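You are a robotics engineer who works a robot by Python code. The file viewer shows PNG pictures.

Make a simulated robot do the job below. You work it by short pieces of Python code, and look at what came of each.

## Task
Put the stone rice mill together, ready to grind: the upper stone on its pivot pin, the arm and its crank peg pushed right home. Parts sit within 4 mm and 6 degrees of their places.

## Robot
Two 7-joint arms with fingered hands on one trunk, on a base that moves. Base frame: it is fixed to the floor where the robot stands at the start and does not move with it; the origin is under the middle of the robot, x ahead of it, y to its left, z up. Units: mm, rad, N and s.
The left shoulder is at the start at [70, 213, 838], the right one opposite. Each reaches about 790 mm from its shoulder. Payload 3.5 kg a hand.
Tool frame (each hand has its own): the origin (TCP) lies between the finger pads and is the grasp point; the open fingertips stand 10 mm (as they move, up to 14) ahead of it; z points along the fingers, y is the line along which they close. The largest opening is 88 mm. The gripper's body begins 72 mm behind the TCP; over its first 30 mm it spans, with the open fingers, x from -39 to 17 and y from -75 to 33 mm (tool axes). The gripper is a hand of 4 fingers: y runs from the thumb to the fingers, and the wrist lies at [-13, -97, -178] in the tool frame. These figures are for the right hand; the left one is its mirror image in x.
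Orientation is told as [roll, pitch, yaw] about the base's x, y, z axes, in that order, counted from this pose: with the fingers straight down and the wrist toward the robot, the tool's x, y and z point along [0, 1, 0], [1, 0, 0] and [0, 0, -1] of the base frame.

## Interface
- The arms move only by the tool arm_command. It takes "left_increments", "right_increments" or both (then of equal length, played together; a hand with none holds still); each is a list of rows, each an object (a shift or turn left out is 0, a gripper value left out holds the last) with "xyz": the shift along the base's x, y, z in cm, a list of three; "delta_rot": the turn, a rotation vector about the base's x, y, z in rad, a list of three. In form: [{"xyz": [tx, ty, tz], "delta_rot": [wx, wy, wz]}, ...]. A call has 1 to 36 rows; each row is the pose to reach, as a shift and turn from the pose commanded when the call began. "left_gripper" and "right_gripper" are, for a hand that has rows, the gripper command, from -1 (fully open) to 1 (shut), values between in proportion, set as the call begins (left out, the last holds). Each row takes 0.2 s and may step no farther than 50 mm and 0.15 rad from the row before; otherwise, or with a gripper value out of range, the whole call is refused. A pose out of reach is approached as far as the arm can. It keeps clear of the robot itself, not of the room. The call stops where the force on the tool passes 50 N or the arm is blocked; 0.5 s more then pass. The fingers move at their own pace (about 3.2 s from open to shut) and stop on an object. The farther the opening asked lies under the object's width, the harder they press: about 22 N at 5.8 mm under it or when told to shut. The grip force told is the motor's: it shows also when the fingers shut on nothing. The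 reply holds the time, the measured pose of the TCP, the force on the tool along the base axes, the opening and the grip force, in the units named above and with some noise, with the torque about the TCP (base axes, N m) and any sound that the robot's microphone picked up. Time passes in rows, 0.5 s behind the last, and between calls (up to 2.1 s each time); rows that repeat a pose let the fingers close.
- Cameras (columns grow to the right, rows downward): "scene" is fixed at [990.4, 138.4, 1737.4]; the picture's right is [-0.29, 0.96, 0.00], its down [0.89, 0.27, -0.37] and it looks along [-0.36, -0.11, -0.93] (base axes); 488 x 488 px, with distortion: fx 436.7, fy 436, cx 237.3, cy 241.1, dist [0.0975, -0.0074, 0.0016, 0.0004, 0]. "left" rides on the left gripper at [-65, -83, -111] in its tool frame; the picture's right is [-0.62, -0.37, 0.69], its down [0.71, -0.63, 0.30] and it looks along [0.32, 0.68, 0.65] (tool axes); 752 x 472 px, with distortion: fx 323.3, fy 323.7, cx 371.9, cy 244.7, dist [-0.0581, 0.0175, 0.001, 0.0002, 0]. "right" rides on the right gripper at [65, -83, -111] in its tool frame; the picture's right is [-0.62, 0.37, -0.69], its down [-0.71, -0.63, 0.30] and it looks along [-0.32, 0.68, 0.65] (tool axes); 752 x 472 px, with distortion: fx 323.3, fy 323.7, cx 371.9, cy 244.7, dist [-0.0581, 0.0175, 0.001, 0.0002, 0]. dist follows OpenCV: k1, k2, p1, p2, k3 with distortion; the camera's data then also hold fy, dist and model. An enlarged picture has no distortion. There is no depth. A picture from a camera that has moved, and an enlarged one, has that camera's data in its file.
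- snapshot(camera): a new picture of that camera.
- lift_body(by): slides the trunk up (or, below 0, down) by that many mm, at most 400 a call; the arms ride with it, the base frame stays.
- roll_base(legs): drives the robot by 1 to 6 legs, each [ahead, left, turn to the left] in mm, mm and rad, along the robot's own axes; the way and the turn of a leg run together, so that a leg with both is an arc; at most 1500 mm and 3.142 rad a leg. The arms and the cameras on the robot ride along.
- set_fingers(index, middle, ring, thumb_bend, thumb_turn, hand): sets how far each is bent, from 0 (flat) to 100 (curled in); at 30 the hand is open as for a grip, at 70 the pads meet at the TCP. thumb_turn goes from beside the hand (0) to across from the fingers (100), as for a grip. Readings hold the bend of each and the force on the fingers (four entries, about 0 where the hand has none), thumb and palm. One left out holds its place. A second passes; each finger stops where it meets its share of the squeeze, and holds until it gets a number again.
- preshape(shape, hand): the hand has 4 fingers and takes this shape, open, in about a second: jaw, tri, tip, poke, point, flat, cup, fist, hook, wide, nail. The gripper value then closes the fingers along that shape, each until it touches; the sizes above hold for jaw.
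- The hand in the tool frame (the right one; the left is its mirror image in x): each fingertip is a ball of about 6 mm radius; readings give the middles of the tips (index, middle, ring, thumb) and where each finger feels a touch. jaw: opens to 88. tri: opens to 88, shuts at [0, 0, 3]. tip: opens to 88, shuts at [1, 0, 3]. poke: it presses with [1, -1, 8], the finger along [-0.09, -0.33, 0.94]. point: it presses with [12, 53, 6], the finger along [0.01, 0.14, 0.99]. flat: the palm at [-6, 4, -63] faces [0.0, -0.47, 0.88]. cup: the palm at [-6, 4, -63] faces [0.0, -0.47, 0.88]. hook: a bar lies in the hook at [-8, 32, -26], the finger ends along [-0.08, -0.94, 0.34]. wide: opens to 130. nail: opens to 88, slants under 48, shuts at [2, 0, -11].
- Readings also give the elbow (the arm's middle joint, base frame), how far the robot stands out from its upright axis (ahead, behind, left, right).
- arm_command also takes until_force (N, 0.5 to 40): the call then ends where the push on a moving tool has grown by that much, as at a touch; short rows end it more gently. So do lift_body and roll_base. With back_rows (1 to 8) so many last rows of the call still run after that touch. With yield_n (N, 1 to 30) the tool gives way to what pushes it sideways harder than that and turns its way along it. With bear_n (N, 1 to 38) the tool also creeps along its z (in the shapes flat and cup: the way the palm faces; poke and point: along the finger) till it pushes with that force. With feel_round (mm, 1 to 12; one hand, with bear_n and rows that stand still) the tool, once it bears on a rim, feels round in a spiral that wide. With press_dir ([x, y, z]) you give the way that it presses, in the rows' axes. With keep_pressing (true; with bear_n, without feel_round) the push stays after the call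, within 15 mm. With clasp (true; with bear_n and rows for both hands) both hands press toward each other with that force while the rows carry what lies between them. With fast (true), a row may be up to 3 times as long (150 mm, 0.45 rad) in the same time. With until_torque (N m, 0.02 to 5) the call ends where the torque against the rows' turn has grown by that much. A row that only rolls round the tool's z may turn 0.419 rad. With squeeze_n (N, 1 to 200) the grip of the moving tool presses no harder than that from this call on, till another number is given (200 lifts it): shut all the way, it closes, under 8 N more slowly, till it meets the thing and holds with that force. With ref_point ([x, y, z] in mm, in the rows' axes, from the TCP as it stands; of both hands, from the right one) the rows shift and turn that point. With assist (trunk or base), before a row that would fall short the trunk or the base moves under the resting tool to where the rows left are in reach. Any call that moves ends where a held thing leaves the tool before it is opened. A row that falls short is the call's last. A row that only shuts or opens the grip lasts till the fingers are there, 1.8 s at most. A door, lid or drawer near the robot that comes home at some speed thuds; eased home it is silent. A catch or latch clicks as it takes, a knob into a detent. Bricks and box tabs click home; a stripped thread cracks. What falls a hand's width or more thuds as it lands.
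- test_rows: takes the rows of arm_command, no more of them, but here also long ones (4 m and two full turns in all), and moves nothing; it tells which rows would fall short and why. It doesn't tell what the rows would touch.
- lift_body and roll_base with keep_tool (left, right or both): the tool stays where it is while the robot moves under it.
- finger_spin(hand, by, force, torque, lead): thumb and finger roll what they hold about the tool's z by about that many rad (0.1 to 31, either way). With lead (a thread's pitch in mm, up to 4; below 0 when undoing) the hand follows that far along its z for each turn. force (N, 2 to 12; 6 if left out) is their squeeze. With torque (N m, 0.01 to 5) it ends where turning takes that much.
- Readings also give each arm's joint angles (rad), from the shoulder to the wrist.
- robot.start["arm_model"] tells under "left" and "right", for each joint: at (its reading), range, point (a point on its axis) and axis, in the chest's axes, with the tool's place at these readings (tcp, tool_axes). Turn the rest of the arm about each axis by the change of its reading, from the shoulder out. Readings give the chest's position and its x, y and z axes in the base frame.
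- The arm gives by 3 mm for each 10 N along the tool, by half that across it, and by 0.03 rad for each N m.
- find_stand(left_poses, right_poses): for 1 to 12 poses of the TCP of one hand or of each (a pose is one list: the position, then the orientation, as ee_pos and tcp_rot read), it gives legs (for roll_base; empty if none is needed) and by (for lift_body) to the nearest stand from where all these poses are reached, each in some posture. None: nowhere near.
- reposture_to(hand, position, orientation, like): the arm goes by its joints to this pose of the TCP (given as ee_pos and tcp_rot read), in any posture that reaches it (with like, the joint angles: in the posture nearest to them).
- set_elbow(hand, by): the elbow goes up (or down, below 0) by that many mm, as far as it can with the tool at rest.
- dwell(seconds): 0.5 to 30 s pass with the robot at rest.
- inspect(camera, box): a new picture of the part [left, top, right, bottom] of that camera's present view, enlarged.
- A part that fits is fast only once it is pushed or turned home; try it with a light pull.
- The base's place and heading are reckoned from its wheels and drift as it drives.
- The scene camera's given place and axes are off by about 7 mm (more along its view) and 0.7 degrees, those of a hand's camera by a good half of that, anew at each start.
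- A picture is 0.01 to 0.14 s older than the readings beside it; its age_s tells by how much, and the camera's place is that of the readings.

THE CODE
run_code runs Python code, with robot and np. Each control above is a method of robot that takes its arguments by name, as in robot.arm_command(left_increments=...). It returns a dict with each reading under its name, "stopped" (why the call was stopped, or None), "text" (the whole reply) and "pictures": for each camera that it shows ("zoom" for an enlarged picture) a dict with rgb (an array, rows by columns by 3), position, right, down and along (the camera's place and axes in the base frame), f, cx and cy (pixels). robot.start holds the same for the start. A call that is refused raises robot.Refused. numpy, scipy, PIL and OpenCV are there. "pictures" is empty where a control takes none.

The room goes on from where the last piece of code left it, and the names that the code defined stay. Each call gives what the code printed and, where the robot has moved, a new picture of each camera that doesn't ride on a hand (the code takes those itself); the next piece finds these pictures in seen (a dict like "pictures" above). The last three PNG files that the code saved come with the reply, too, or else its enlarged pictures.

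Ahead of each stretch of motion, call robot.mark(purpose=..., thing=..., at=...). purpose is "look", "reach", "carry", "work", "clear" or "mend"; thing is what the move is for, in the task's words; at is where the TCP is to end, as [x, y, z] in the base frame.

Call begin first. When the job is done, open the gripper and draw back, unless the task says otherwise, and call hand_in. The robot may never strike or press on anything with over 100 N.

Request:
begin()

```text
The code runs in /workdir/runs/start0.
time_s: 0.0
left_ee_pos: [442.8, 152.3, 995.0]
left_tcp_rot: [0.0, -0.001, 0.0]
left_wrist_force: [-0.3, -0.2, 0.8]
left_torque: [0.01, -0.01, -0.01]
left_gripper_width: 87.9
left_grasp_force: 0.1
left_shape: jaw
left_bend: [30.0, 30.0, 30.0, 30.0, 97.0]
left_finger forces: [0.0, 0.0, 0.0, 0.1, 0.0, 0.0]
left_fingertips: [[-5.4, 49.6, 1.9], [9.1, 50.0, 2.8], [23.4, 50.1, -0.6], [-0.7, -50.0, 1.2]]
left_joint angles: [2.964, 0.358, 0.962, 1.508, 1.325, -0.705, -0.55]
left_elbow: [137.2, 294.4, 1114.4]
right_ee_pos: [526.6, -194.5, 1067.0]
right_tcp_rot: [-0.001, 0.002, 0.0]
right_wrist_force: [0.6, 0.3, 0.0]
right_torque: [-0.03, 0.0, -0.01]
right_gripper_width: 87.5
right_grasp_force: 0.1
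right_shape: jaw
right_bend: [30.0, 30.0, 30.0, 30.0, 97.0]
right_finger forces: [0.1, 0.0, 0.0, 0.0, 0.0, 0.0]
right_fingertips: [[4.8, 49.0, 2.2], [-9.5, 50.0, 2.9], [-22.6, 50.3, -0.2], [0.3, -49.4, 0.3]]
right_joint angles: [2.896, 0.007, 0.178, 0.955, 0.499, -1.267, -0.372]
right_elbow: [166.0, -209.8, 1114.1]
trunk travel left (down, up): [-401.0, 439.0]
robot x, y, heading: [-1.6, -2.6, 0.002]
stands out: [591.0, 265.0, 370.0, 267.0]
chest position: [2.6, 1.0, 837.8]
chest axes: [[1.0, 0.0, -0.0023], [0.0, 1.0, -0.0001], [0.0023, 0.0001, 1.0]]
at 0 s; pictures: scene
```

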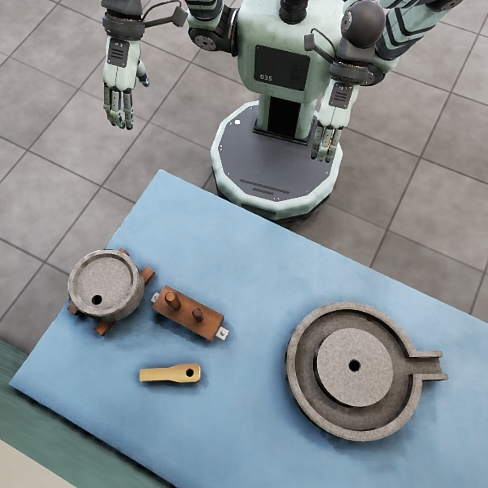

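```python
import os, json
from PIL import Image
print({k:(v if k not in('pictures','text') else '') for k,v in robot.start.items()})
p=robot.start['pictures']['scene']
print({k:v for k,v in p.items() if k!='rgb'})
Z={}
for n,b in dict(stone=[50,230,170,350],pegs=[135,265,245,395],base=[275,285,455,455]).items():
    r=robot.inspect(camera='scene',box=b)
    z=r['pictures']['zoom'];Z[n]=z
    print(n,z['rgb'].shape,{k:v for k,v in z.items() if k!='rgb'})
```

```text
{'stopped': None, 'text': '', 'time_s': 0.0, 'left_ee_pos': [442.8, 152.3, 995.0], 'left_tcp_rot': [0.0, -0.001, 0.0], 'left_wrist_force': [-0.3, -0.2, 0.8], 'left_torque': [0.01, -0.01, -0.01], 'left_gripper_width': 87.9, 'left_grasp_force': 0.1, 'left_shape': 'jaw', 'left_bend': [30.0, 30.0, 30.0, 30.0, 97.0], 'left_finger forces': [0.0, 0.0, 0.0, 0.1, 0.0, 0.0], 'left_fingertips': [[-5.4, 49.6, 1.9], [9.1, 50.0, 2.8], [23.4, 50.1, -0.6], [-0.7, -50.0, 1.2]], 'left_joint angles': [2.964, 0.358, 0.962, 1.508, 1.325, -0.705, -0.55], 'left_elbow': [137.2, 294.4, 1114.4], 'right_ee_pos': [526.6, -194.5, 1067.0], 'right_tcp_rot': [-0.001, 0.002, 0.0], 'right_wrist_force': [0.6, 0.3, 0.0], 'right_torque': [-0.03, 0.0, -0.01], 'right_gripper_width': 87.5, 'right_grasp_force': 0.1, 'right_shape': 'jaw', 'right_bend': [30.0, 30.0, 30.0, 30.0, 97.0], 'right_finger forces': [0.1, 0.0, 0.0, 0.0, 0.0, 0.0], 'right_fingertips': [[4.8, 49.0, 2.2], [-9.5, 50.0, 2.9], [-22.6, 50.3, -0.2], [0.3, -49.4, 0.3]], 'right_joint angles': [2.896, 0.007, 0.178, 0.955, 0.499, -1.267, -0.372], 'right_elbow': [166.0, -209.8, 1114.1], 'trunk travel left (down, up)': [-401.0, 439.0], 'robot x, y, heading': [-1.6, -2.6, 0.002], 'stands out': [591.0, 265.0, 370.0, 267.0], 'chest position': [2.6, 1.0, 837.8], 'chest axes': [[1.0, 0.0, -0.0023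], [0.0, 1.0, -0.0001], [0.0023, 0.0001, 1.0]], 'pictures': '', 'arm_model': {'left': {'at': [2.96357, 0.35744, 0.96185, 1.50796, 1.32505, -0.70529, -0.54926], 'range': [[-1.15192, 2.96706], [-0.40143, 2.56563], [-2.56563, 2.56563], [0.03491, 2.51327], [-1.46608, 1.46608], [-2.00713, 2.00713], [-3.00197, 3.00197]], 'point': [[68.0, 145.3, 0.3], [68.0, 212.8, 0.3], [82.5, 243.7, 82.0], [134.1, 293.7, 277.8], [275.6, 140.2, 357.3], [340.8, 164.6, 337.7], [374.1, 164.6, 293.9]], 'axis': [[0.0, -1.0, -0.0001], [-0.9846, 0.0, 0.1748], [-0.1638, -0.3497, -0.9224], [0.7726, 0.536, -0.3403], [0.1249, 0.3973, 0.9092], [0.4158, -0.853, 0.3156], [-0.605, -0.0003, 0.7962]], 'slides': [False, False, False, False, False, False, False], 'tcp': [438.4, 152.1, 160.2], 'tool_axes': [[-0.0002, 1.0, 0.0003], [1.0, 0.0002, 0.004], [0.004, 0.0003, -1.0]]}, 'right': {'at': [2.89602, 0.00768, 0.17855, 0.95522, 0.49864, -1.26693, -0.37245], 'range': [[-1.15192, 2.96706], [-0.40143, 2.56563], [-2.56563, 2.56563], [0.03491, 2.51327], [-1.46608, 1.46608], [-2.00713, 2.00713], [-3.00197, 3.00197]], 'point': [[68.0, -145.5, 0.3], [68.0, -213.0, 0.3], [89.4, -213.7, 86.2], [166.7, -210.1, 279.9], [360.2, -182.1, 388.3], [424.4, -207.3, 409.9], [457.7, -207.3, 366.1]], 'axis': [[0.0, -1.0, -0.0001], [0.9706, 0.0, -0.2408], [0.2408, -0.0077, 0.9705], [-0.1706, 0.9841, 0.0502], [0.355, 0.1089, -0.9285], [-0.2898, -0.9314, -0.22], [0.6047, 0.0, -0.7964]], 'slides': [False, False, False, False, False, False, False], 'tcp': [521.9, -194.7, 232.4], 'tool_axes': [[0.0, 1.0, 0.0], [1.0, 0.0, 0.0036], [0.0036, 0.0, -1.0]]}}}
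{'position': array([ 990.4,  138.4, 1737.4]), 'right': array([-0.2948,  0.9555,  0.    ]), 'down': array([ 0.886 ,  0.2734, -0.3746]), 'along': array([-0.3579, -0.1104, -0.9272]), 'f': 436.7, 'cx': 237.3, 'cy': 241.1, 'fy': 436.0, 'dist': array([ 0.0975, -0.0074,  0.0016,  0.0004,  0.    ]), 'model': 'radial', 'age_s': 0.046}
stone (488, 488, 3) {'position': array([ 990.4,  138.4, 1737.4]), 'right': array([-0.2948,  0.9555,  0.    ]), 'down': array([ 0.886 ,  0.2734, -0.3746]), 'along': array([-0.3579, -0.1104, -0.9272]), 'f': 1789.0, 'cx': 757.9, 'cy': 45.3, 'age_s': 0.046}
pegs (488, 488, 3) {'position': array([ 990.4,  138.4, 1737.4]), 'right': array([-0.2948,  0.9555,  0.    ]), 'down': array([ 0.886 ,  0.2734, -0.3746]), 'along': array([-0.3579, -0.1104, -0.9272]), 'f': 1661.2, 'cx': 422.8, 'cy': -90.6, 'age_s': 0.046}
base (488, 488, 3) {'position': array([ 990.4,  138.4, 1737.4]), 'right': array([-0.2948,  0.9555,  0.    ]), 'down': array([ 0.886 ,  0.2734, -0.3746]), 'along': array([-0.3579, -0.1104, -0.9272]), 'f': 1212.3, 'cx': -102.0, 'cy': -105.6, 'age_s': 0.046}
at 0 s; pictures: 002_zoom.png, 003_zoom.png, 004_zoom.png
```

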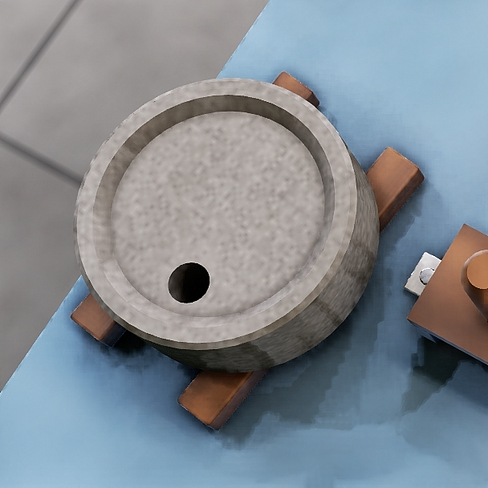

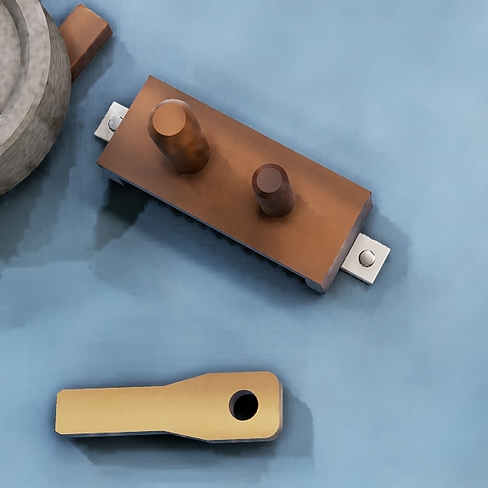

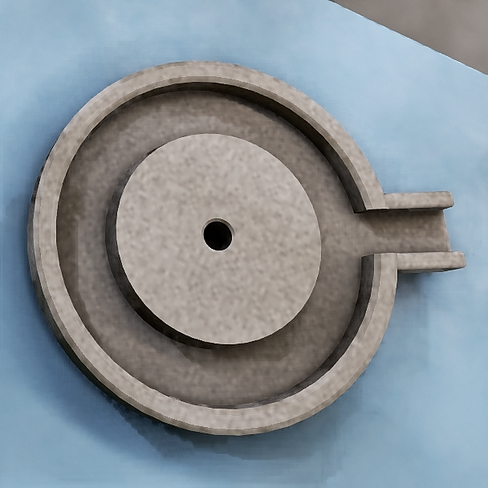

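```python
S={}
for c in ['left','right']:
    r=robot.snapshot(camera=c)
    z=r['pictures'][c];S[c+'0']=z
    print(c,{k:v for k,v in z.items() if k!='rgb'})
    Image.fromarray(z['rgb']).save(f'{c}0.png')
```

```text
left {'position': array([ 360.9,   86.4, 1106.9]), 'right': array([-0.3677, -0.6196, -0.6935]), 'down': array([-0.6303,  0.7143, -0.3041]), 'along': array([ 0.6838,  0.3253, -0.6532]), 'f': 323.3, 'cx': 371.9, 'cy': 244.7, 'fy': 323.7, 'dist': array([-0.0581,  0.0175,  0.001 ,  0.0002,  0.    ]), 'model': 'radial', 'age_s': 0.051}
right {'position': array([ 443.2, -130. , 1178.2]), 'right': array([ 0.3694, -0.6195,  0.6926]), 'down': array([-0.6301, -0.7148, -0.3034]), 'along': array([ 0.6831, -0.3244, -0.6543]), 'f': 323.3, 'cx': 371.9, 'cy': 244.7, 'fy': 323.7, 'dist': array([-0.0581,  0.0175,  0.001 ,  0.0002,  0.    ]), 'model': 'radial', 'age_s': 0.041}
at 0 s; pictures: left0.png, right0.png
```

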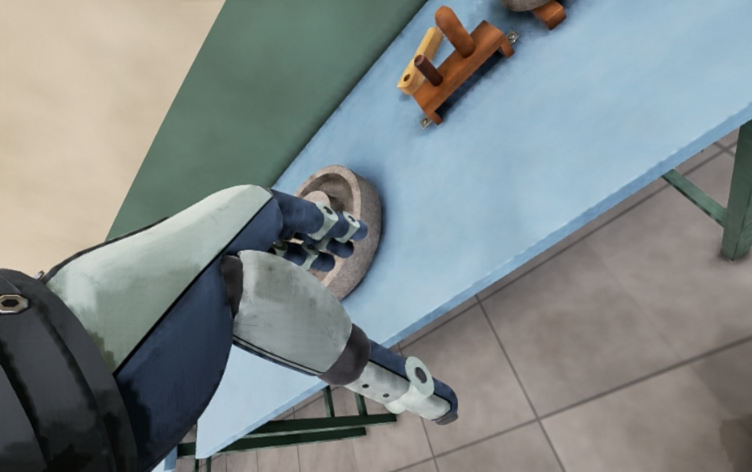

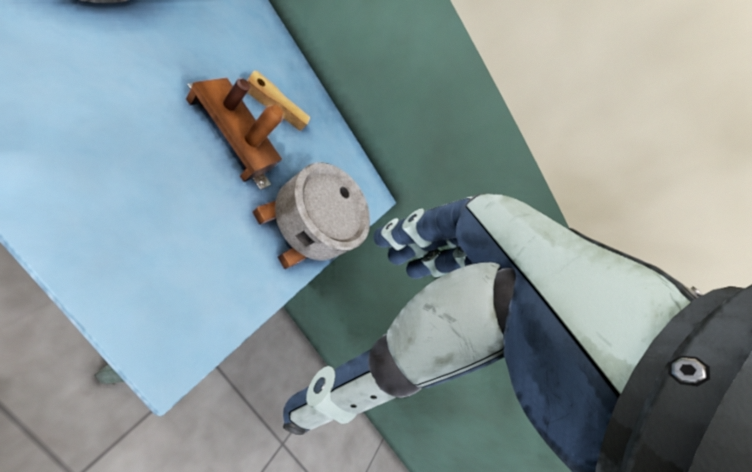

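```python
for n,c,b in [('r_stone','right',[245,150,380,285]),('r_pegs','right',[180,60,320,200]),('l_pegs','left',[385,0,525,140])]:
    r=robot.inspect(camera=c,box=b)
    z=r['pictures']['zoom'];Z[n]=z
    print(n,z['rgb'].shape,{k:v for k,v in z.items() if k!='rgb'})
```

```text
r_stone (472, 752, 3) {'position': array([ 443.2, -130. , 1178.2]), 'right': array([ 0.3694, -0.6195,  0.6926]), 'down': array([-0.6301, -0.7148, -0.3034]), 'along': array([ 0.6831, -0.3244, -0.6543]), 'f': 1116.6, 'cx': 584.1, 'cy': 331.4, 'age_s': 0.041}
r_pegs (472, 752, 3) {'position': array([ 443.2, -130. , 1178.2]), 'right': array([ 0.3694, -0.6195,  0.6926]), 'down': array([-0.6301, -0.7148, -0.3034]), 'along': array([ 0.6831, -0.3244, -0.6543]), 'f': 1040.8, 'cx': 779.6, 'cy': 615.6, 'age_s': 0.041}
l_pegs (472, 752, 3) {'position': array([ 360.9,   86.4, 1106.9]), 'right': array([-0.3677, -0.6196, -0.6935]), 'down': array([-0.6303,  0.7143, -0.3041]), 'along': array([ 0.6838,  0.3253, -0.6532]), 'f': 1022.5, 'cx': 103.4, 'cy': 804.6, 'age_s': 0.051}
at 0 s; pictures: 007_zoom.png, 008_zoom.png, 009_zoom.png
```

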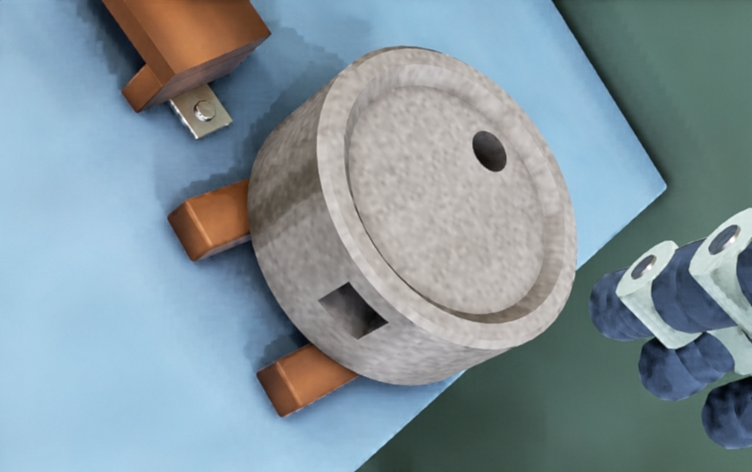

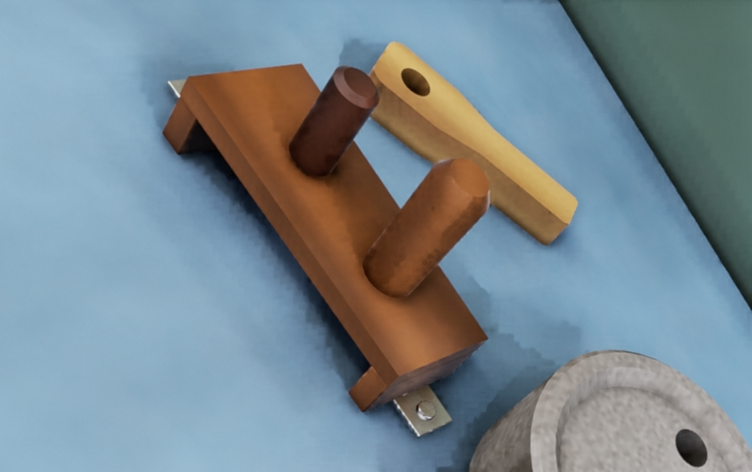

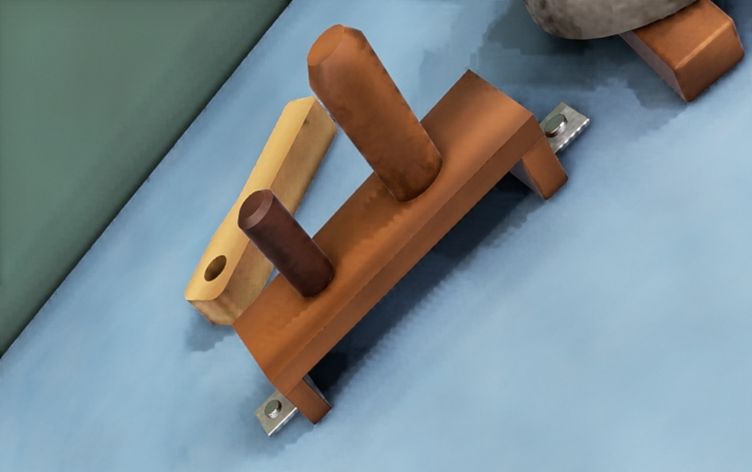

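```python
import cv2
from scipy.spatial.transform import Rotation as Rot
from scipy.optimize import least_squares
np.set_printoptions(precision=2,suppress=True,linewidth=160)
def Kd(p):
    K=np.array([[p['f'],0,p['cx']],[0,p.get('fy',p['f']),p['cy']],[0,0,1.]]);d=np.array(p.get('dist',np.zeros(5)),float)
    return K,d
def camR(p):
    M=np.array([p['right'],p['down'],p['along']],float).T
    u,s,vt=np.linalg.svd(M);return u@vt
def ray(p,u,v):
    K,d=Kd(p)
    x=cv2.undistortPoints(np.array([[[u,v]]],float),K,d)[0,0]
    r=camR(p)@np.array([x[0],x[1],1]);return np.array(p['position'],float),r/np.linalg.norm(r)
def proj(p,P):
    K,d=Kd(p);P=np.atleast_2d(np.array(P,float))
    Q=(P-p['position'])@camR(p)
    return cv2.projectPoints(Q,np.zeros(3),np.zeros(3),K,d)[0][:,0]
def tri(obs):
    A=np.zeros((3,3));b=np.zeros(3);rs=[ray(p,*uv) for p,uv in obs]
    for o,d in rs:
        M=np.eye(3)-np.outer(d,d);A+=M;b+=M@o
    P=np.linalg.solve(A,b)
    return P,np.array([np.linalg.norm(np.cross(P-o,d)) for o,d in rs])
def onz(p,uv,z):
    o,d=ray(p,*uv);return o+d*(z-o[2])/d[2]
pts={
'pin_top':[('pegs',(269,179)),('r_pegs',(358,85)),('l_pegs',(255,207))],
'peg_top':[('pegs',(168,119)),('r_pegs',(469,177)),('l_pegs',(325,43))],
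'arm_hole':[('pegs',(243.5,405)),('r_pegs',(415.5,82)),('l_pegs',(215,268))],
'holder_c1':[('pegs',(371,192)),('r_pegs',(188,77)),('l_pegs',(274,383))],
'holder_c2':[('pegs',(150,75)),('r_pegs',(397,376)),('l_pegs',(533,114))],
'holder_c3':[('pegs',(97,163)),('r_pegs',(487,337)),('l_pegs',(470,69))],
'holder_c4':[('pegs',(322,284)),('r_pegs',(302,64)),('l_pegs',(233,323))],
'screwL':[('pegs',(367,258)),('l_pegs',(273,407))],
'screwR':[('pegs',(116,123)),('r_pegs',(426,410)),('l_pegs',(555,124))],
'feed':[('stone',(188.5,282.5)),('r_stone',(489.5,151))],
}
for n,o in pts.items():
    print(n,*tri([(Z[a],uv) for a,uv in o]))
sc=robot.start['pictures']['scene']
print('corner near',*tri([(sc,(160.5,169)),(S['right0'],(158,414))]))
print('corner far',*tri([(sc,(9,384)),(Z['r_stone'],(666,186))]))
```

```text
pin_top [820.27  -1.04 837.67] [1.26 2.98 3.52]
peg_top [809.79 -59.29 862.28] [2.08 3.55 3.91]
arm_hole [932.76  15.56 768.9 ] [0.21 3.79 3.84]
holder_c1 [800.    48.41 783.75] [0.25 2.77 2.92]
holder_c2 [772.04 -97.   784.93] [1.63 3.51 4.02]
holder_c3 [ 830.74 -108.19  784.56] [1.26 3.03 3.23]
holder_c4 [858.44  37.21 784.74] [0.67 3.56 3.36]
screwL [831.95  55.79 754.18] [0.62 0.62]
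screwR [ 798.8  -114.68  750.78] [1.52 3.5  4.09]
feed [ 852.37 -216.13  818.24] [1.33 1.33]
corner near [ 473.68 -227.58  748.93] [2.45 2.45]
corner far [1058.48 -345.02  740.17] [0.1 0.1]
at 0 s; pictures: none, as the robot has not moved
```

```python
for n,c,b in [('l_base','left',[255,155,405,305]),('r_sock','right',[265,200,345,280]),('s_hole','scene',[310,322,398,410])]:
    r=robot.inspect(camera=c,box=b)
    z=r['pictures']['zoom'];Z[n]=z
    print(n,z['rgb'].shape,z['f'])
```

```text
l_base (472, 752, 3) 1006.6
r_sock (472, 752, 3) 1895.3
s_hole (488, 488, 3) 2459.5
at 0 s; pictures: 010_zoom.png, 011_zoom.png, 012_zoom.png
```

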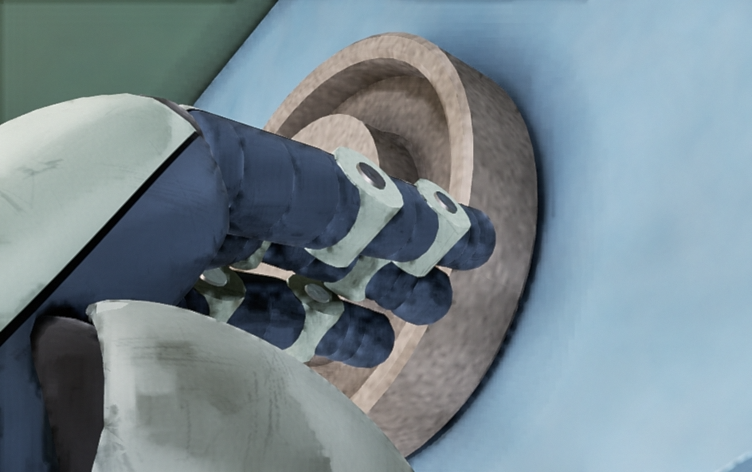

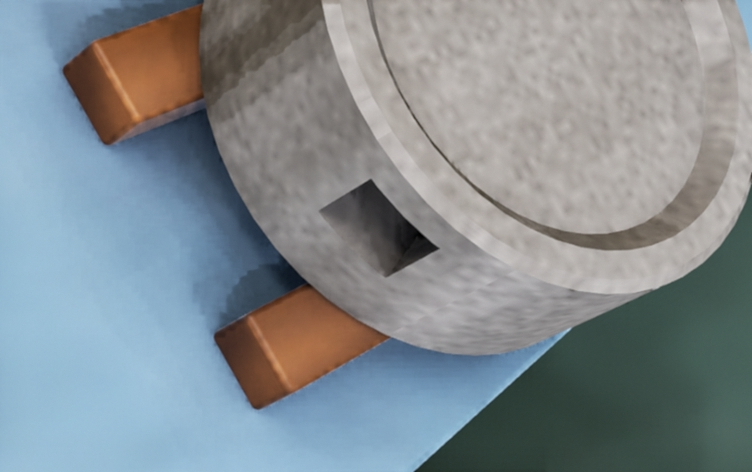

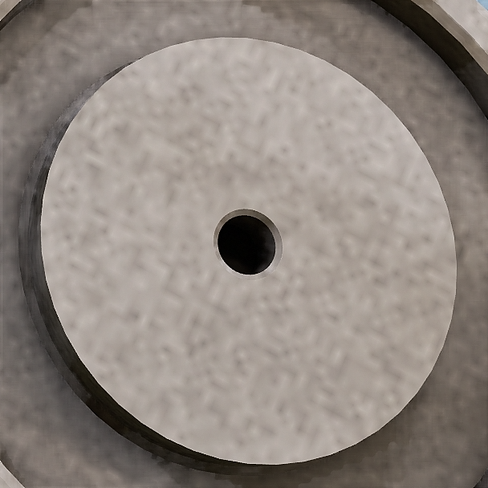

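```python
def fitcirc(obs,x0,fixz=None):
    def res(x):
        z=x[2] if fixz is None else fixz
        return [np.linalg.norm(onz(p,uv,z)[:2]-x[:2])-x[3] for p,uvs in obs for uv in uvs]+[1e-6*(x[2]-x0[2])]
    s=least_squares(res,x0);return s.x,np.std(s.fun)
from PIL import ImageDraw
def circ(c,r,n=90):
    t=np.linspace(0,2*np.pi,n);return np.c_[c[0]+r*np.cos(t),c[1]+r*np.sin(t),np.full(n,c[2])]
def draw(p,curves,name,sc=1.5,pts=[]):
    im=Image.fromarray(p['rgb']);im=im.resize((int(im.width*sc),int(im.height*sc)),Image.LANCZOS);d=ImageDraw.Draw(im)
    cols=['red','lime','yellow','cyan','magenta','white']
    for i,c in enumerate(curves):
        uv=(proj(p,c)+.5)*sc-.5;d.line([tuple(q) for q in uv],fill=cols[i%6],width=1)
    for i,P in enumerate(pts):
        u,v=(proj(p,P)[0]+.5)*sc-.5;d.line([u-5,v,u+5,v],fill=cols[i%6]);d.line([u,v-5,u,v+5],fill=cols[i%6])
    im.save(name)
# stone inner rim top edge
o=[(Z['stone'],[(93,222),(112,161),(160,112),(225,94),(290,113),(325,155),(334,205),(318,262),(270,318),(200,337),(140,315),(105,272)]),
   (Z['r_stone'],[(345,150),(356,92),(410,64),(470,86),(530,150),(560,230),(545,298),(490,323),(430,303),(370,235)])]
print('inner rim',fitcirc(o,[820,-190,835,60]))
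o=[(Z['r_stone'],[(317,150),(330,85),(400,47),(470,66),(540,135),(577,235),(555,315),(490,349),(415,325),(345,235)]),
   (Z['stone'],[(76,230),(100,150),(160,95),(230,78),(300,99),(345,148),(357,205),(335,275),(280,325),(200,343),(130,322),(90,280)])]
print('outer',fitcirc(o,[820,-190,835,70]))
o=[(Z['s_hole'],[(41,235),(65,140),(135,63),(228,37),(330,62),(415,135),(457,260),(430,365),(350,445),(265,465),(150,425),(72,340)]),
   (Z['l_base'],[(294,138),(315,121),(337,114),(360,121),(373,140),(379,163)])]
print('lower stone',fitcirc(o,[830,330,800,70]))
o=[(Z['base'],[(56,240),(80,160),(140,100),(205,83),(280,104),(340,160),(364,207),(374,262),(355,340),(300,392),(235,409),(150,383),(85,320)]),
   (Z['l_base'],[(280,128),(320,84),(360,62),(390,58),(425,77),(445,120),(451,170),(449,195),(385,370),(360,410)])]
print('basin inner rim',fitcirc(o,[830,330,800,120]))
```

```text
inner rim (array([ 813.37, -217.41,  821.76,   64.  ]), np.float64(2.2497767382181286))
outer (array([ 811.11, -216.64,  823.23,   73.86]), np.float64(1.171444430331324))
lower stone (array([823.95, 333.25, 818.28,  74.82]), np.float64(0.7385065038930408))
basin inner rim (array([824.24, 334.73, 804.01, 117.84]), np.float64(2.504933738403211))
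at 0 s; pictures: none, as the robot has not moved
```

```python
for n,c,b in [('s_rhand','scene',[70,0,205,135]),('s_lhand','scene',[270,5,430,165]),('l_under','left',[200,200,752,472])]:
    r=robot.inspect(camera=c,box=b)
    z=r['pictures']['zoom'];Z[n]=z
    print(n,z['rgb'].shape,z['f'])
print('table edge',onz(sc,(160.5,169),749),onz(sc,(487,323),749),onz(sc,(9,384),749),onz(sc,(178,487),749))
for uv in [(283,71),(71,316),(389,146),(424,175),(179,402),(215,429)]: print('batten',onz(Z['stone'],uv,767))
# socket corners on the cylinder
def oncyl(p,uv,c,r):
    o,d=ray(p,*uv);oo=o[:2]-np.array(c[:2]);a=d[:2]@d[:2];b=2*oo@d[:2];cc=oo@oo-r*r
    t=(-b-np.sqrt(b*b-4*a*cc))/2/a;return o+t*d
for uv in [(319,211),(371,179),(440,248),(386,277),(215,155),(260,245),(330,310),(400,345)]:
    P=oncyl(Z['r_sock'],uv,[811.1,-216.6],73.9);print(P,np.degrees(np.arctan2(P[1]+216.6,P[0]-811.1)))
for uv in [(57,391),(55,432),(163,386),(165,431),(208,373),(210,441),(277,372),(279,437),(243.5,405),(229,405),(258,405)]: print('arm',onz(Z['pegs'],uv,769))
```

```text
s_rhand (488, 488, 3) 1604.0
s_lhand (488, 488, 3) 1357.6
l_under (472, 752, 3) 421.2
table edge [ 474.02 -230.08  749.  ] [632.39 603.07 749.  ] [1057.88 -340.85  749.  ] [1134.35   62.43  749.  ]
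batten [ 712.65 -236.35  767.  ]
batten [ 881.26 -291.57  767.  ]
batten [ 737.38 -160.48  767.  ]
batten [ 747.73 -135.06  767.  ]
batten [ 907.23 -215.24  767.  ]
batten [ 914.86 -190.76  767.  ]
[ 738.04 -205.5   787.94] 171.35874409714737
[ 738.07 -205.32  811.94] 171.22164363473715
[ 738.34 -229.52  812.73] -169.93315958786886
[ 738.35 -229.56  788.59] -169.89822905288614
[ 746.6  -180.53  761.1 ] 150.78490804998577
[ 738.09 -205.2   759.29] 171.12328800412158
[ 738.5  -230.39  760.67] -169.24856715863416
[ 745.81 -251.22  762.15] -152.06604226765825
arm [956.61 -87.46 769.  ]
arm [977.5  -80.28 769.  ]
arm [936.47 -31.41 769.  ]
arm [958.91 -21.83 769.  ]
arm [922.31  -9.6  769.  ]
arm [956.52   3.98 769.  ]
arm [910.3   27.47 769.  ]
arm [943.18  39.99 769.  ]
arm [932.82  15.37 769.  ]
arm [935.22   7.59 769.  ]
arm [930.42  23.14 769.  ]
at 0 s; pictures: 013_zoom.png, 014_zoom.png, 015_zoom.png
```

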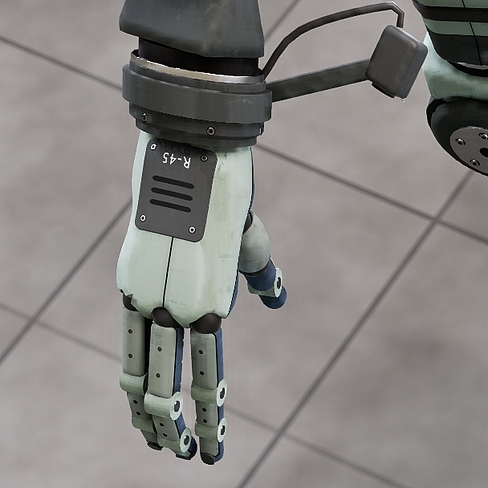

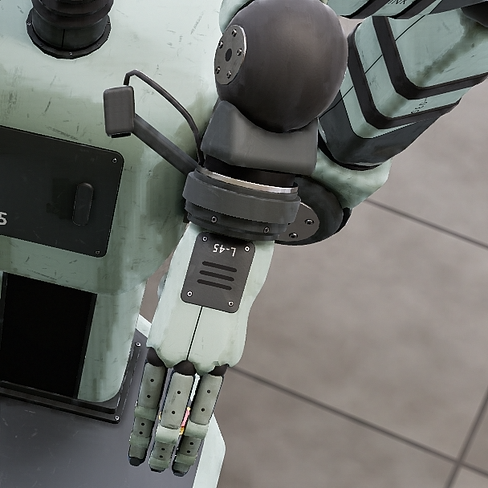

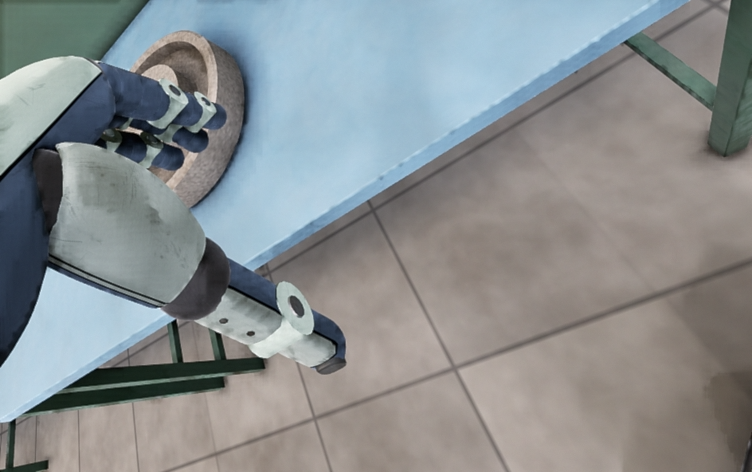

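```python
AM=robot.start['arm_model']
R0=np.array([[0,1,0],[1,0,0],[0,0,-1.]]).T
def rpy2R(r): return Rot.from_euler('xyz',r).as_matrix()@R0
def R2rpy(R): return Rot.from_matrix(R@R0.T).as_euler('xyz')
def Rz(a): return Rot.from_rotvec([0,0,a]).as_matrix()
def rv(a,t):
    a=np.asarray(a,float);a=a/np.linalg.norm(a);K=np.array([[0,-a[2],a[1]],[a[2],0,-a[0]],[-a[1],a[0],0]]);return np.eye(3)+np.sin(t)*K+(1-np.cos(t))*K@K
def fk(h,q):
    m=AM[h];R=np.eye(3);t=np.zeros(3);pts=[]
    for i in range(7):
        p=np.array(m['point'][i]);pts.append(R@p+t)
        Ri=rv(m['axis'][i],q[i]-m['at'][i]);t=t+R@(p-Ri@p);R=R@Ri
    return R@np.array(m['tcp'])+t,R@np.array(m['tool_axes']).T,np.array(pts)
def ik(h,P,R,q0,w=0.5,wm=0.5):
    rg=np.array(AM[h]['range']);mid=rg.mean(1);hw=(rg[:,1]-rg[:,0])/2
    q0=np.clip(q0,rg[:,0]+1e-3,rg[:,1]-1e-3)
    def f(q):
        p,r,_=fk(h,q);return np.r_[p-P,200*Rot.from_matrix(r@R.T).as_rotvec(),w*(q-q0),wm*((q-mid)/hw)**3*3]
    s=least_squares(f,q0,bounds=(rg[:,0],rg[:,1]),max_nfev=60)
    return s.x,np.linalg.norm(s.fun[:6]),np.min(hw-abs(s.x-mid))
nT=np.array([0,-.47,.8827]);fT=np.array([0,.8827,.47])
def palmpose(h,c,yaw,gap=74,tilt=0,fwd=0):
    s=1 if h=='right' else -1
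    n=Rz(yaw)@np.array([0,s,0.]);f=Rz(yaw)@np.array([np.cos(tilt),0,-np.sin(tilt)])
    R=np.c_[np.cross(f,n),f,n]@np.c_[[1,0,0],fT,nT].T
    u,_,vt=np.linalg.svd(R);R=u@vt
    palm=np.array(c)-n*gap+f*fwd
    return palm-R@np.array([-6*s,4,-63.]),R
print('leg',onz(Z['l_under'],(708,146),0),onz(Z['l_under'],(727,156),0),onz(Z['l_under'],(751,150),0))
TH=np.radians(-10.7)
def chestframe(u,v,z,th=TH): return Rz(TH)@np.array([u,v,z]),Rz(th)
import time
rng=np.random.default_rng(0)
def sols(h,P,R,cf,n=10):
    c,Rc=cf;rg=np.array(AM[h]['range']);out=[]
    for i in range(n):
        q0=np.array(AM[h]['at']) if i==0 else rng.uniform(rg[:,0],rg[:,1])
        q,e,m=ik(h,Rc.T@(P-c),Rc.T@R,q0,w=0.02)
        if e<2 and not any(np.abs(q-o[0]).max()<.3 for o in out): out.append((q,m,fk(h,q)[2][3]+[0,0,c[2]]))
    return out
t0=time.time()
for z in [838,1100]:
    cf=chestframe(250,210,z)
    print('trunk',z)
    for nm,h,(P,R) in [('pin','left',(np.array([820,-1,825.]),rpy2R([0,0,-.6]))),('hole','left',(np.array([824,333,860.]),rpy2R([0,0,-.3]))),
        ('sL','left',palmpose('left',[811,-217,818],TH-.2)),('sR','right',palmpose('right',[811,-217,818],TH-.2)),
        ('bL','left',palmpose('left',[824,333,900],TH+.2)),('bR','right',palmpose('right',[824,333,900],TH+.2)),
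        ('arm','right',(np.array([935,5,760.]),rpy2R([0,0,.33]))),('ins','right',(np.array([700,333,858.]),rpy2R([0,0,1.57])))]:
        so=sols(h,P,R,cf,6)
        if not so: print(nm,'none')
        for q,m,e in so: print(nm,q,round(m,2),e.round())
print(time.time()-t0)
```

```text
leg [ 553.82 -186.56    0.  ] [ 525.27 -187.67    0.  ] [ 512.73 -214.48    0.  ]
trunk 838
pin [ 2.37 -0.01  1.1   1.27  0.92 -0.38 -0.52] 0.39 [ 283.  185. 1041.]
hole [ 2.74  0.81  0.88  1.77  1.16 -0.33 -0.77] 0.23 [ 171.  412. 1032.]
hole [ 2.92 -0.17 -0.56  1.83 -0.67 -0.48 -0.03] 0.05 [ 157.  179. 1119.]
sL [ 1.59 -0.11  1.43  1.16 -0.07  0.64  0.09] 0.29 [358. 152. 840.]
sR [ 1.83  1.35  1.15  1.91 -0.18  0.31 -0.  ] 0.61 [ 158. -495.  850.]
sR [-1.02  1.84 -2.36  1.9  -0.26  0.32  0.06] 0.14 [ 162. -492.  873.]
sR [ 1.41 -0.4  -1.92  1.81 -1.21  1.67  2.24] 0.0 [ 348. -123.  802.]
bL [2.   1.62 1.43 2.23 0.3  0.35 0.17] 0.28 [ 82. 509. 840.]
bL [ 2.16 -0.39 -0.91  2.19  1.17  1.99 -2.57] 0.02 [312. 123. 980.]
bR [ 1.85 -0.04  1.53  1.55  0.34  0.9   0.47] 0.36 [ 350. -173.  920.]
arm [ 2.09  0.04  0.89  0.87  0.7  -0.53 -0.91] 0.44 [ 333. -203.  971.]
ins [ 2.38 -0.3   1.24  1.04  0.36 -0.99 -1.11] 0.1 [ 263. -100. 1031.]
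trunk 1100
pin [ 1.74  0.07  1.16  1.42  0.82  0.3  -0.65] 0.47 [ 362.  207. 1139.]
hole [ 2.05  1.07  0.94  2.04  0.83  0.35 -0.83] 0.47 [ 219.  461. 1160.]
hole [-1.03  2.09 -2.3   2.04  0.78  0.34 -0.82] 0.12 [ 220.  458. 1170.]
hole [ 2.4   0.77  0.32  2.06  0.41  0.27 -0.66] 0.45 [ 235.  411. 1244.]
hole [ 2.46  0.4  -0.04  2.07 -0.    0.24 -0.49] 0.44 [ 260.  329. 1294.]
hole [ 0.5  -0.29 -2.57  2.06  0.39  1.85  2.81] 0.0 [227. 144. 860.]
sL none
sR [ 0.89  0.97  1.38  1.33 -0.85  0.08 -0.19] 0.62 [ 212. -441.  977.]
sR [ 1.4  -0.05 -0.86  1.32 -0.9   1.57  1.51] 0.35 [ 356. -221. 1032.]
bL [ 1.07  1.35  1.19  1.95 -0.89  0.2  -0.4 ] 0.57 [ 144.  494. 1047.]
bL [ 1.71 -0.14 -0.55  1.98  0.44  1.94  2.56] 0.07 [ 363.  186. 1118.]
bL [ 1.39  1.29  0.79  1.93 -1.    0.24 -0.35] 0.47 [ 163.  491. 1062.]
bL [ 0.09  0.02 -2.36  1.93  1.07  0.27 -1.22] 0.2 [116. 238. 809.]
bR [ 1.14 -0.12  1.21  1.25 -0.7   0.7  -0.42] 0.28 [ 327. -150.  970.]
arm [ 1.53  0.06  1.01  0.77  0.5  -0.12 -1.13] 0.47 [ 363. -208. 1072.]
ins [ 1.72 -0.28  1.32  1.23  0.67 -0.33 -1.61] 0.12 [ 341. -103. 1135.]
5.6009681224823
at 0 s; pictures: none, as the robot has not moved
```

```python
def ony(p,uv,y):
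    o,d=ray(p,*uv);return o+d*(y-o[1])/d[1]
r=robot.inspect(camera='scene',box=[195,10,365,230]);Z['s_body']=r['pictures']['zoom']
print(ony(sc,(282,68),0),ony(sc,(279,88),0),onz(sc,(279,88),700),onz(sc,(282,68),750))
tasks=[('pin','left',(np.array([820,-1,825.]),rpy2R([0,0,-.6])),[2,0,1.1,1.3,.9,0,-.6]),
 ('hole','left',(np.array([824,333,900.]),rpy2R([0,0,-.3])),[2.4,.8,.9,1.9,1,0,-.8]),
 ('sL','left',palmpose('left',[811,-217,818],TH-.3),[1.4,-.1,1.4,1.1,-.3,.6,0]),('sR','right',palmpose('right',[811,-217,818],TH-.3),[1.4,1.1,1.2,1.7,-.5,.2,0]),
 ('bL','left',palmpose('left',[824,333,900],TH+.4),[1.5,1.5,1.3,2.1,-.3,.3,0]),('bR','right',palmpose('right',[824,333,900],TH+.4),[1.5,-.1,1.4,1.4,-.2,.8,0]),
 ('arm','right',(np.array([935,5,760.]),rpy2R([0,0,.33])),[1.8,0,1,.8,.6,-.3,-1]),('ins','right',(np.array([712,285,858.]),rpy2R([0,0,2.2])),[2,-.2,1.3,1.1,.5,-.6,-1.4])]
for u,v,z in [(270,170,960),(270,210,960),(290,190,960),(290,190,1000)]:
    c,Rc=chestframe(u,v,z);print(u,v,z,c)
    for nm,h,(P,R),q0 in tasks:
        q,e,m=ik(h,Rc.T@(P-c),Rc.T@R,np.array(q0,float),w=.1)
        print('  ',nm,q,round(e,1),round(m,2),(fk(h,q)[2][3]+[0,0,z]).round())
```

```text
[151.03   0.   845.53] [157.37   0.   779.95] [ 87.81 -11.56 700.  ] [ 61.13 -14.82 750.  ]
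270 170 960 [296.87 116.91 960.  ]
   pin [ 2.18  0.19  1.09  1.66  0.85  0.01 -0.45] 0.0 0.59 [ 317.  242. 1119.]
   hole [ 2.61  1.1   0.94  1.97  1.21 -0.11 -0.84] 0.0 0.26 [ 161.  465. 1085.]
   sL [ 1.31  0.02  1.33  1.23 -0.4   0.47 -0.18] 0.0 0.42 [352. 190. 878.]
   sR [ 1.38  1.2   1.12  1.95 -0.74  0.53 -0.33] 0.0 0.56 [ 195. -478.  923.]
   bL [ 1.65  1.74  1.13  2.32 -0.4   0.5  -0.29] 0.0 0.19 [ 44. 508. 946.]
   bR [ 1.46 -0.11  1.43  1.42 -0.22  0.68 -0.12] 0.0 0.29 [ 356. -153.  923.]
   arm [ 1.85  0.07  1.08  1.03  0.72 -0.15 -0.95] 0.0 0.48 [ 356. -210. 1029.]
   ins [ 2.11 -0.4   1.05  0.95  0.13 -1.19 -1.61] 8.4 0.0 [ 300.  -75. 1082.]
270 210 960 [304.3  156.22 960.  ]
   pin [ 2.16  0.07  1.13  1.56  0.88 -0.01 -0.42] 0.0 0.47 [ 321.  206. 1114.]
   hole [ 2.6   1.    0.95  2.03  1.16 -0.1  -0.68] 0.0 0.3 [ 175.  448. 1105.]
   sL [ 1.27 -0.12  1.38  1.06 -0.37  0.44 -0.2 ] 0.0 0.28 [343. 149. 871.]
   sR [ 1.45  1.27  1.05  1.9  -0.7   0.42 -0.25] 0.0 0.62 [ 176. -488.  933.]
   bL [ 1.67  1.63  1.04  2.4  -0.54  0.65 -0.4 ] 0.0 0.11 [ 76. 509. 946.]
   bR [ 1.5   0.03  1.38  1.57 -0.25  0.71 -0.1 ] 0.0 0.43 [ 363. -192.  933.]
   arm [ 1.88  0.19  1.04  1.13  0.68 -0.15 -0.96] 0.0 0.59 [ 353. -243. 1037.]
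   ins [ 2.14 -0.3   1.05  1.09  0.15 -1.18 -1.65] 0.0 0.1 [ 306. -101. 1097.]
290 190 960 [320.23 132.85 960.  ]
   pin [ 2.2   0.14  1.12  1.71  0.88  0.03 -0.36] 0.0 0.54 [ 314.  228. 1125.]
   hole [ 2.64  1.1   0.97  2.08  1.24 -0.1  -0.73] 0.0 0.23 [ 157.  466. 1087.]
   sL [ 1.28 -0.02  1.35  1.25 -0.41  0.53 -0.24] 0.0 0.38 [349. 178. 871.]
   sR [ 1.38  1.29  1.1   2.   -0.76  0.47 -0.35] 0.0 0.51 [ 171. -489.  927.]
   bL [ 1.62  1.76  1.1   2.43 -0.48  0.55 -0.38] 0.0 0.09 [ 38. 507. 946.]
   bR [ 1.46 -0.03  1.41  1.57 -0.26  0.76 -0.15] 0.0 0.37 [ 360. -175.  925.]
   arm [ 1.9   0.18  1.06  1.23  0.7  -0.08 -0.9 ] 0.0 0.58 [ 352. -242. 1042.]
   ins [ 2.15 -0.34  1.09  1.09  0.19 -1.14 -1.63] 0.0 0.06 [ 300.  -89. 1097.]
290 190 1000 [ 320.23  132.85 1000.  ]
   pin [ 2.11  0.14  1.1   1.72  0.86  0.13 -0.37] 0.0 0.54 [ 329.  227. 1141.]
   hole [ 2.53  1.16  0.98  2.14  1.2   0.01 -0.73] 0.0 0.27 [ 162.  474. 1106.]
   sL [ 1.17 -0.05  1.35  1.15 -0.48  0.44 -0.31] 0.0 0.35 [336. 169. 881.]
   sR [ 1.13  1.23  1.24  1.91 -0.84  0.41 -0.4 ] 0.0 0.6 [ 178. -482.  939.]
   bL [ 1.62  1.67  0.87  2.37 -0.74  0.49 -0.52] 0.0 0.14 [ 60. 509. 981.]
   bR [ 1.33 -0.04  1.39  1.52 -0.39  0.71 -0.3 ] 0.0 0.36 [ 352. -172.  926.]
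   arm [ 1.8   0.19  1.08  1.21  0.68 -0.01 -0.95] 0.0 0.59 [ 358. -243. 1055.]
   ins [ 2.07 -0.35  1.09  1.11  0.27 -1.06 -1.73] 0.0 0.05 [ 309.  -87. 1118.]
at 0 s; pictures: 016_zoom.png
```

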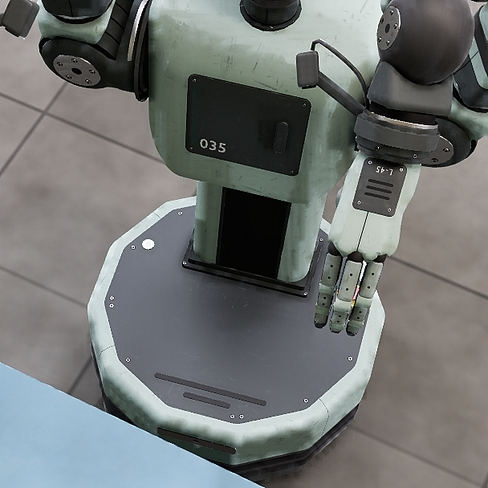

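```python
cf=(np.array([275,65,960.]),np.eye(3))
T=[('pin','left',(np.array([820,-1,825.]),rpy2R([0,0,-.5]))),('hole','left',(np.array([824,333,900.]),rpy2R([0,0,-.2]))),
        ('sL','left',palmpose('left',[811,-217,818],-.2)),('sR','right',palmpose('right',[811,-217,818],-.2)),
        ('bL','left',palmpose('left',[824,333,900],0)),('bR','right',palmpose('right',[824,333,900],0)),
        ('armR','right',(np.array([935,5,760.]),rpy2R([0,0,.33]))),('insR','right',(np.array([690,310,858.]),rpy2R([0,0,1.77]))),
        ('armL','left',(np.array([935,5,760.]),rpy2R([0,0,.33]))),('insL','left',(np.array([690,310,858.]),rpy2R([0,0,1.77]))),
        ('pegL','left',(np.array([810,-59,845.]),rpy2R([0,0,-.5]))),('pegL2','left',(np.array([690,310,960.]),rpy2R([0,0,-.5])))]
for nm,h,(P,R) in T:
    so=sols(h,P,R,cf,10)
    if not so: print(nm,'none')
    for q,m,e in so: print(nm,q,round(m,2),e.round())
L=[list(P)+list(R2rpy(R)) for nm,h,(P,R) in T if h=='left' and nm not in('armL','insL')]
Rr=[list(P)+list(R2rpy(R)) for nm,h,(P,R) in T if h=='right']
print(robot.find_stand(left_poses=L,right_poses=Rr)['text'])
```

```text
pin [ 2.12  0.07  1.14  1.49  0.85 -0.04 -0.55] 0.47 [ 327.  207. 1105.]
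pin [ 0.98 -0.28  2.45  1.44 -1.07  1.88  2.44] 0.11 [312. 114. 825.]
hole [ 2.45  0.84  0.91  1.7   0.99 -0.18 -0.89] 0.47 [ 217.  418. 1115.]
hole [ 2.77  0.45  0.15  1.78  0.27 -0.36 -0.55] 0.2 [ 192.  336. 1200.]
hole [ 2.64  0.7   0.55  1.74  0.71 -0.28 -0.76] 0.32 [ 202.  392. 1155.]
sL [ 1.24 -0.14  1.36  1.2  -0.47  0.68 -0.32] 0.27 [339. 145. 861.]
sR [ 1.77  1.32  0.64  1.93 -0.77  0.27 -0.19] 0.59 [ 160. -495.  956.]
sR [ 0.29  0.1  -2.39  1.89  1.12  0.41 -1.11] 0.18 [ 171. -261.  687.]
sR [ 1.5   1.38  0.99  1.94 -0.68  0.25 -0.24] 0.58 [ 147. -498.  939.]
bL [ 1.76  1.41  1.07  1.89 -0.3   0.03 -0.07] 0.62 [141. 500. 961.]
bL [ 1.87 -0.21 -0.76  1.82  1.06  1.99 -2.85] 0.02 [ 354.  172. 1027.]
bL [ 2.37  1.19  0.21  1.87 -0.64  0.09  0.1 ] 0.6 [ 169.  484. 1024.]
bL [ 0.48  0.37 -2.57  1.8   1.24  0.33 -0.8 ] 0.0 [215. 334. 733.]
bR [ 1.63 -0.15  1.27  1.37 -0.06  1.08  0.27] 0.25 [ 355. -141.  970.]
bR [ 1.47 -0.13  1.4   1.36 -0.28  1.05 -0.12] 0.27 [ 355. -147.  927.]
armR [ 1.92  0.18  0.94  1.13  0.68 -0.12 -0.77] 0.58 [ 350. -242. 1046.]
armR [ 1.79  0.23  1.25  1.07  0.88  0.02 -0.99] 0.59 [ 356. -255. 1015.]
insR [ 2.1  -0.32  1.21  1.06  0.48 -0.77 -1.38] 0.09 [ 308.  -96. 1089.]
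armL [ 1.37 -0.33  2.44  0.48  0.56  1.35 -1.62] 0.07 [340.  99. 927.]
insL [ 2.66 -0.06  0.41  1.93  1.1  -0.83  1.36] 0.3 [ 226.  183. 1209.]
pegL [ 2.14 -0.11  1.2   1.32  0.91 -0.11 -0.51] 0.29 [ 319.  154. 1107.]
pegL2 [ 2.68  1.11  1.17  2.07  1.28 -0.41 -0.98] 0.18 [ 146.  465. 1095.]
pegL2 [ 2.97 -0.25 -0.78  2.09 -1.06 -0.46 -0.41] 0.0 [ 138.  160. 1243.]
pegL2 [-0.35  2.06 -2.12  2.08  1.21 -0.43 -0.96] 0.26 [ 136.  462. 1105.]
legs: [[375.0, 75.0, 0.0]]
by: 100.0
at 0 s; pictures: scene
```

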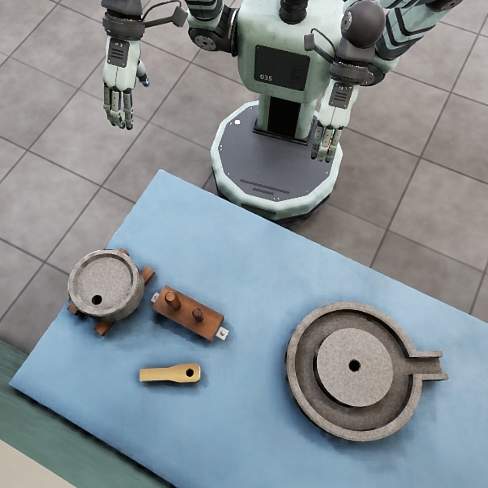

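```python
def ok_from(h,P,R,st):
    x,y,th,dz=st
    Pl=Rz(-th)@(np.array(P)-[x,y,dz]);Rl=Rz(-th)@R
    r=robot.find_stand(**{h+'_poses':[list(map(float,Pl))+list(map(float,R2rpy(Rl)))]})
    return r.get('legs'),r.get('by')
for st in [(290,65,0,110),(310,130,-.187,110)]:
    print(st)
    for nm,h,(P,R) in T: print('  ',nm,ok_from(h,P,R,st))
```

```text
(290, 65, 0, 110)
   pin ([], 0.0)
   hole ([], 0.0)
   sL ([[75.0, 0.0, 0.0]], 0.0)
   sR ([], 0.0)
   bL ([], 0.0)
   bR ([], 0.0)
   armR ([[75.0, 0.0, 0.0]], 0.0)
   insR ([[0.0, 75.0, 0.0]], 0.0)
   armL ([[75.0, -75.0, 0.0]], 0.0)
   insL ([], 0.0)
   pegL ([], 0.0)
   pegL2 ([], 0.0)
(310, 130, -0.187, 110)
   pin ([], 0.0)
   hole ([], 0.0)
   sL ([[0.0, -75.0, 0.0]], 0.0)
   sR ([], 0.0)
   bL ([], 0.0)
   bR ([], 0.0)
   armR ([[75.0, 0.0, 0.0]], 0.0)
   insR ([[75.0, 0.0, 0.0]], 0.0)
   armL ([[75.0, -75.0, 0.0]], 0.0)
   insL ([], 0.0)
   pegL ([], 0.0)
   pegL2 ([], 0.0)
at 0 s; pictures: scene
```

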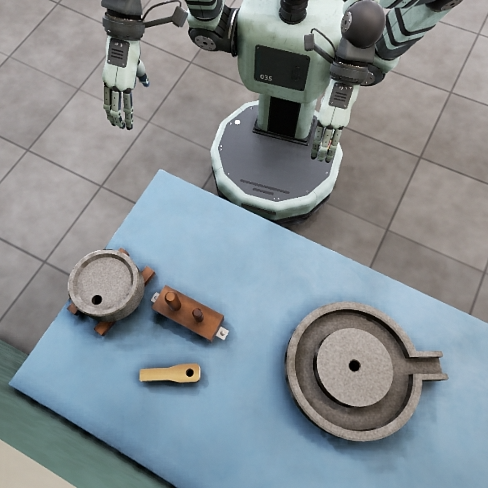

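```python
def show(r,hands=('left','right'),more=False):
    print('t',r.get('time_s'),'stopped:',r.get('stopped'),'base',r.get('robot x, y, heading'),'chest',r.get('chest position'))
    for h in hands:
        print(h,r[h+'_ee_pos'],r[h+'_tcp_rot'],'F',r[h+'_wrist_force'],'T',r[h+'_torque'],'w',r[h+'_gripper_width'],'g',r[h+'_grasp_force'],'q',r[h+'_joint angles'],'elb',r[h+'_elbow'])
        if more: print('   ',r[h+'_shape'],'bend',r[h+'_bend'],'ff',r[h+'_finger forces'],'tips',r[h+'_fingertips'])
    ex={k:v for k,v in r.items() if k not in robot.start}
    if ex: print('extra',ex)
robot.mark(purpose='reach',thing='pivot pin',at=[820,-1,822])
r=robot.lift_body(by=100,keep_tool='both');show(r)
r=robot.roll_base(legs=[[295,62,0]]);show(r);last=r
print(r['chest axes'])
for c in ['left','right']:
    z=robot.snapshot(camera=c)['pictures'][c];S[c+'1']=z
    Image.fromarray(z['rgb']).save(f'{c}1.png')
```

```text
t 2.1 stopped: None base [-1.6, -2.6, 0.002] chest [2.4, -0.1, 936.7]
left [443.2, 152.4, 994.0] [0.0, 0.001, 0.0] F [-0.5, 0.0, 0.0] T [-0.03, -0.03, 0.01] w 87.9 g 0.1 q [2.857, 0.541, 1.033, 1.927, 1.213, -0.443, -0.253] elb [158.9, 346.1, 1184.8]
right [526.5, -193.6, 1066.1] [-0.001, 0.002, 0.0] F [0.2, 0.0, 0.4] T [0.02, 0.01, 0.0] w 87.9 g 0.0 q [2.964, 0.185, 0.38, 1.442, 0.62, -0.84, -0.349] elb [147.7, -256.1, 1221.0]
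t 4.7 stopped: None base [299.1, 61.6, 0.003] chest [297.8, 61.4, 936.4]
left [740.2, 214.3, 993.9] [0.002, 0.003, 0.0] F [-0.2, 0.4, -0.8] T [0.02, -0.02, 0.0] w 87.9 g 0.0 q [2.859, 0.539, 1.033, 1.923, 1.213, -0.447, -0.255] elb [451.7, 404.7, 1187.2]
right [823.2, -132.4, 1066.9] [-0.001, 0.004, 0.002] F [0.4, 0.3, 0.1] T [-0.01, 0.0, 0.02] w 87.9 g 0.1 q [2.964, 0.183, 0.379, 1.436, 0.62, -0.843, -0.351] elb [444.2, -195.3, 1219.0]
[[1.0, 0.001, -0.003], [-0.001, 1.0, -0.0002], [0.003, 0.0002, 1.0]]
at 5 s; pictures: scene, left1.png, right1.png
```

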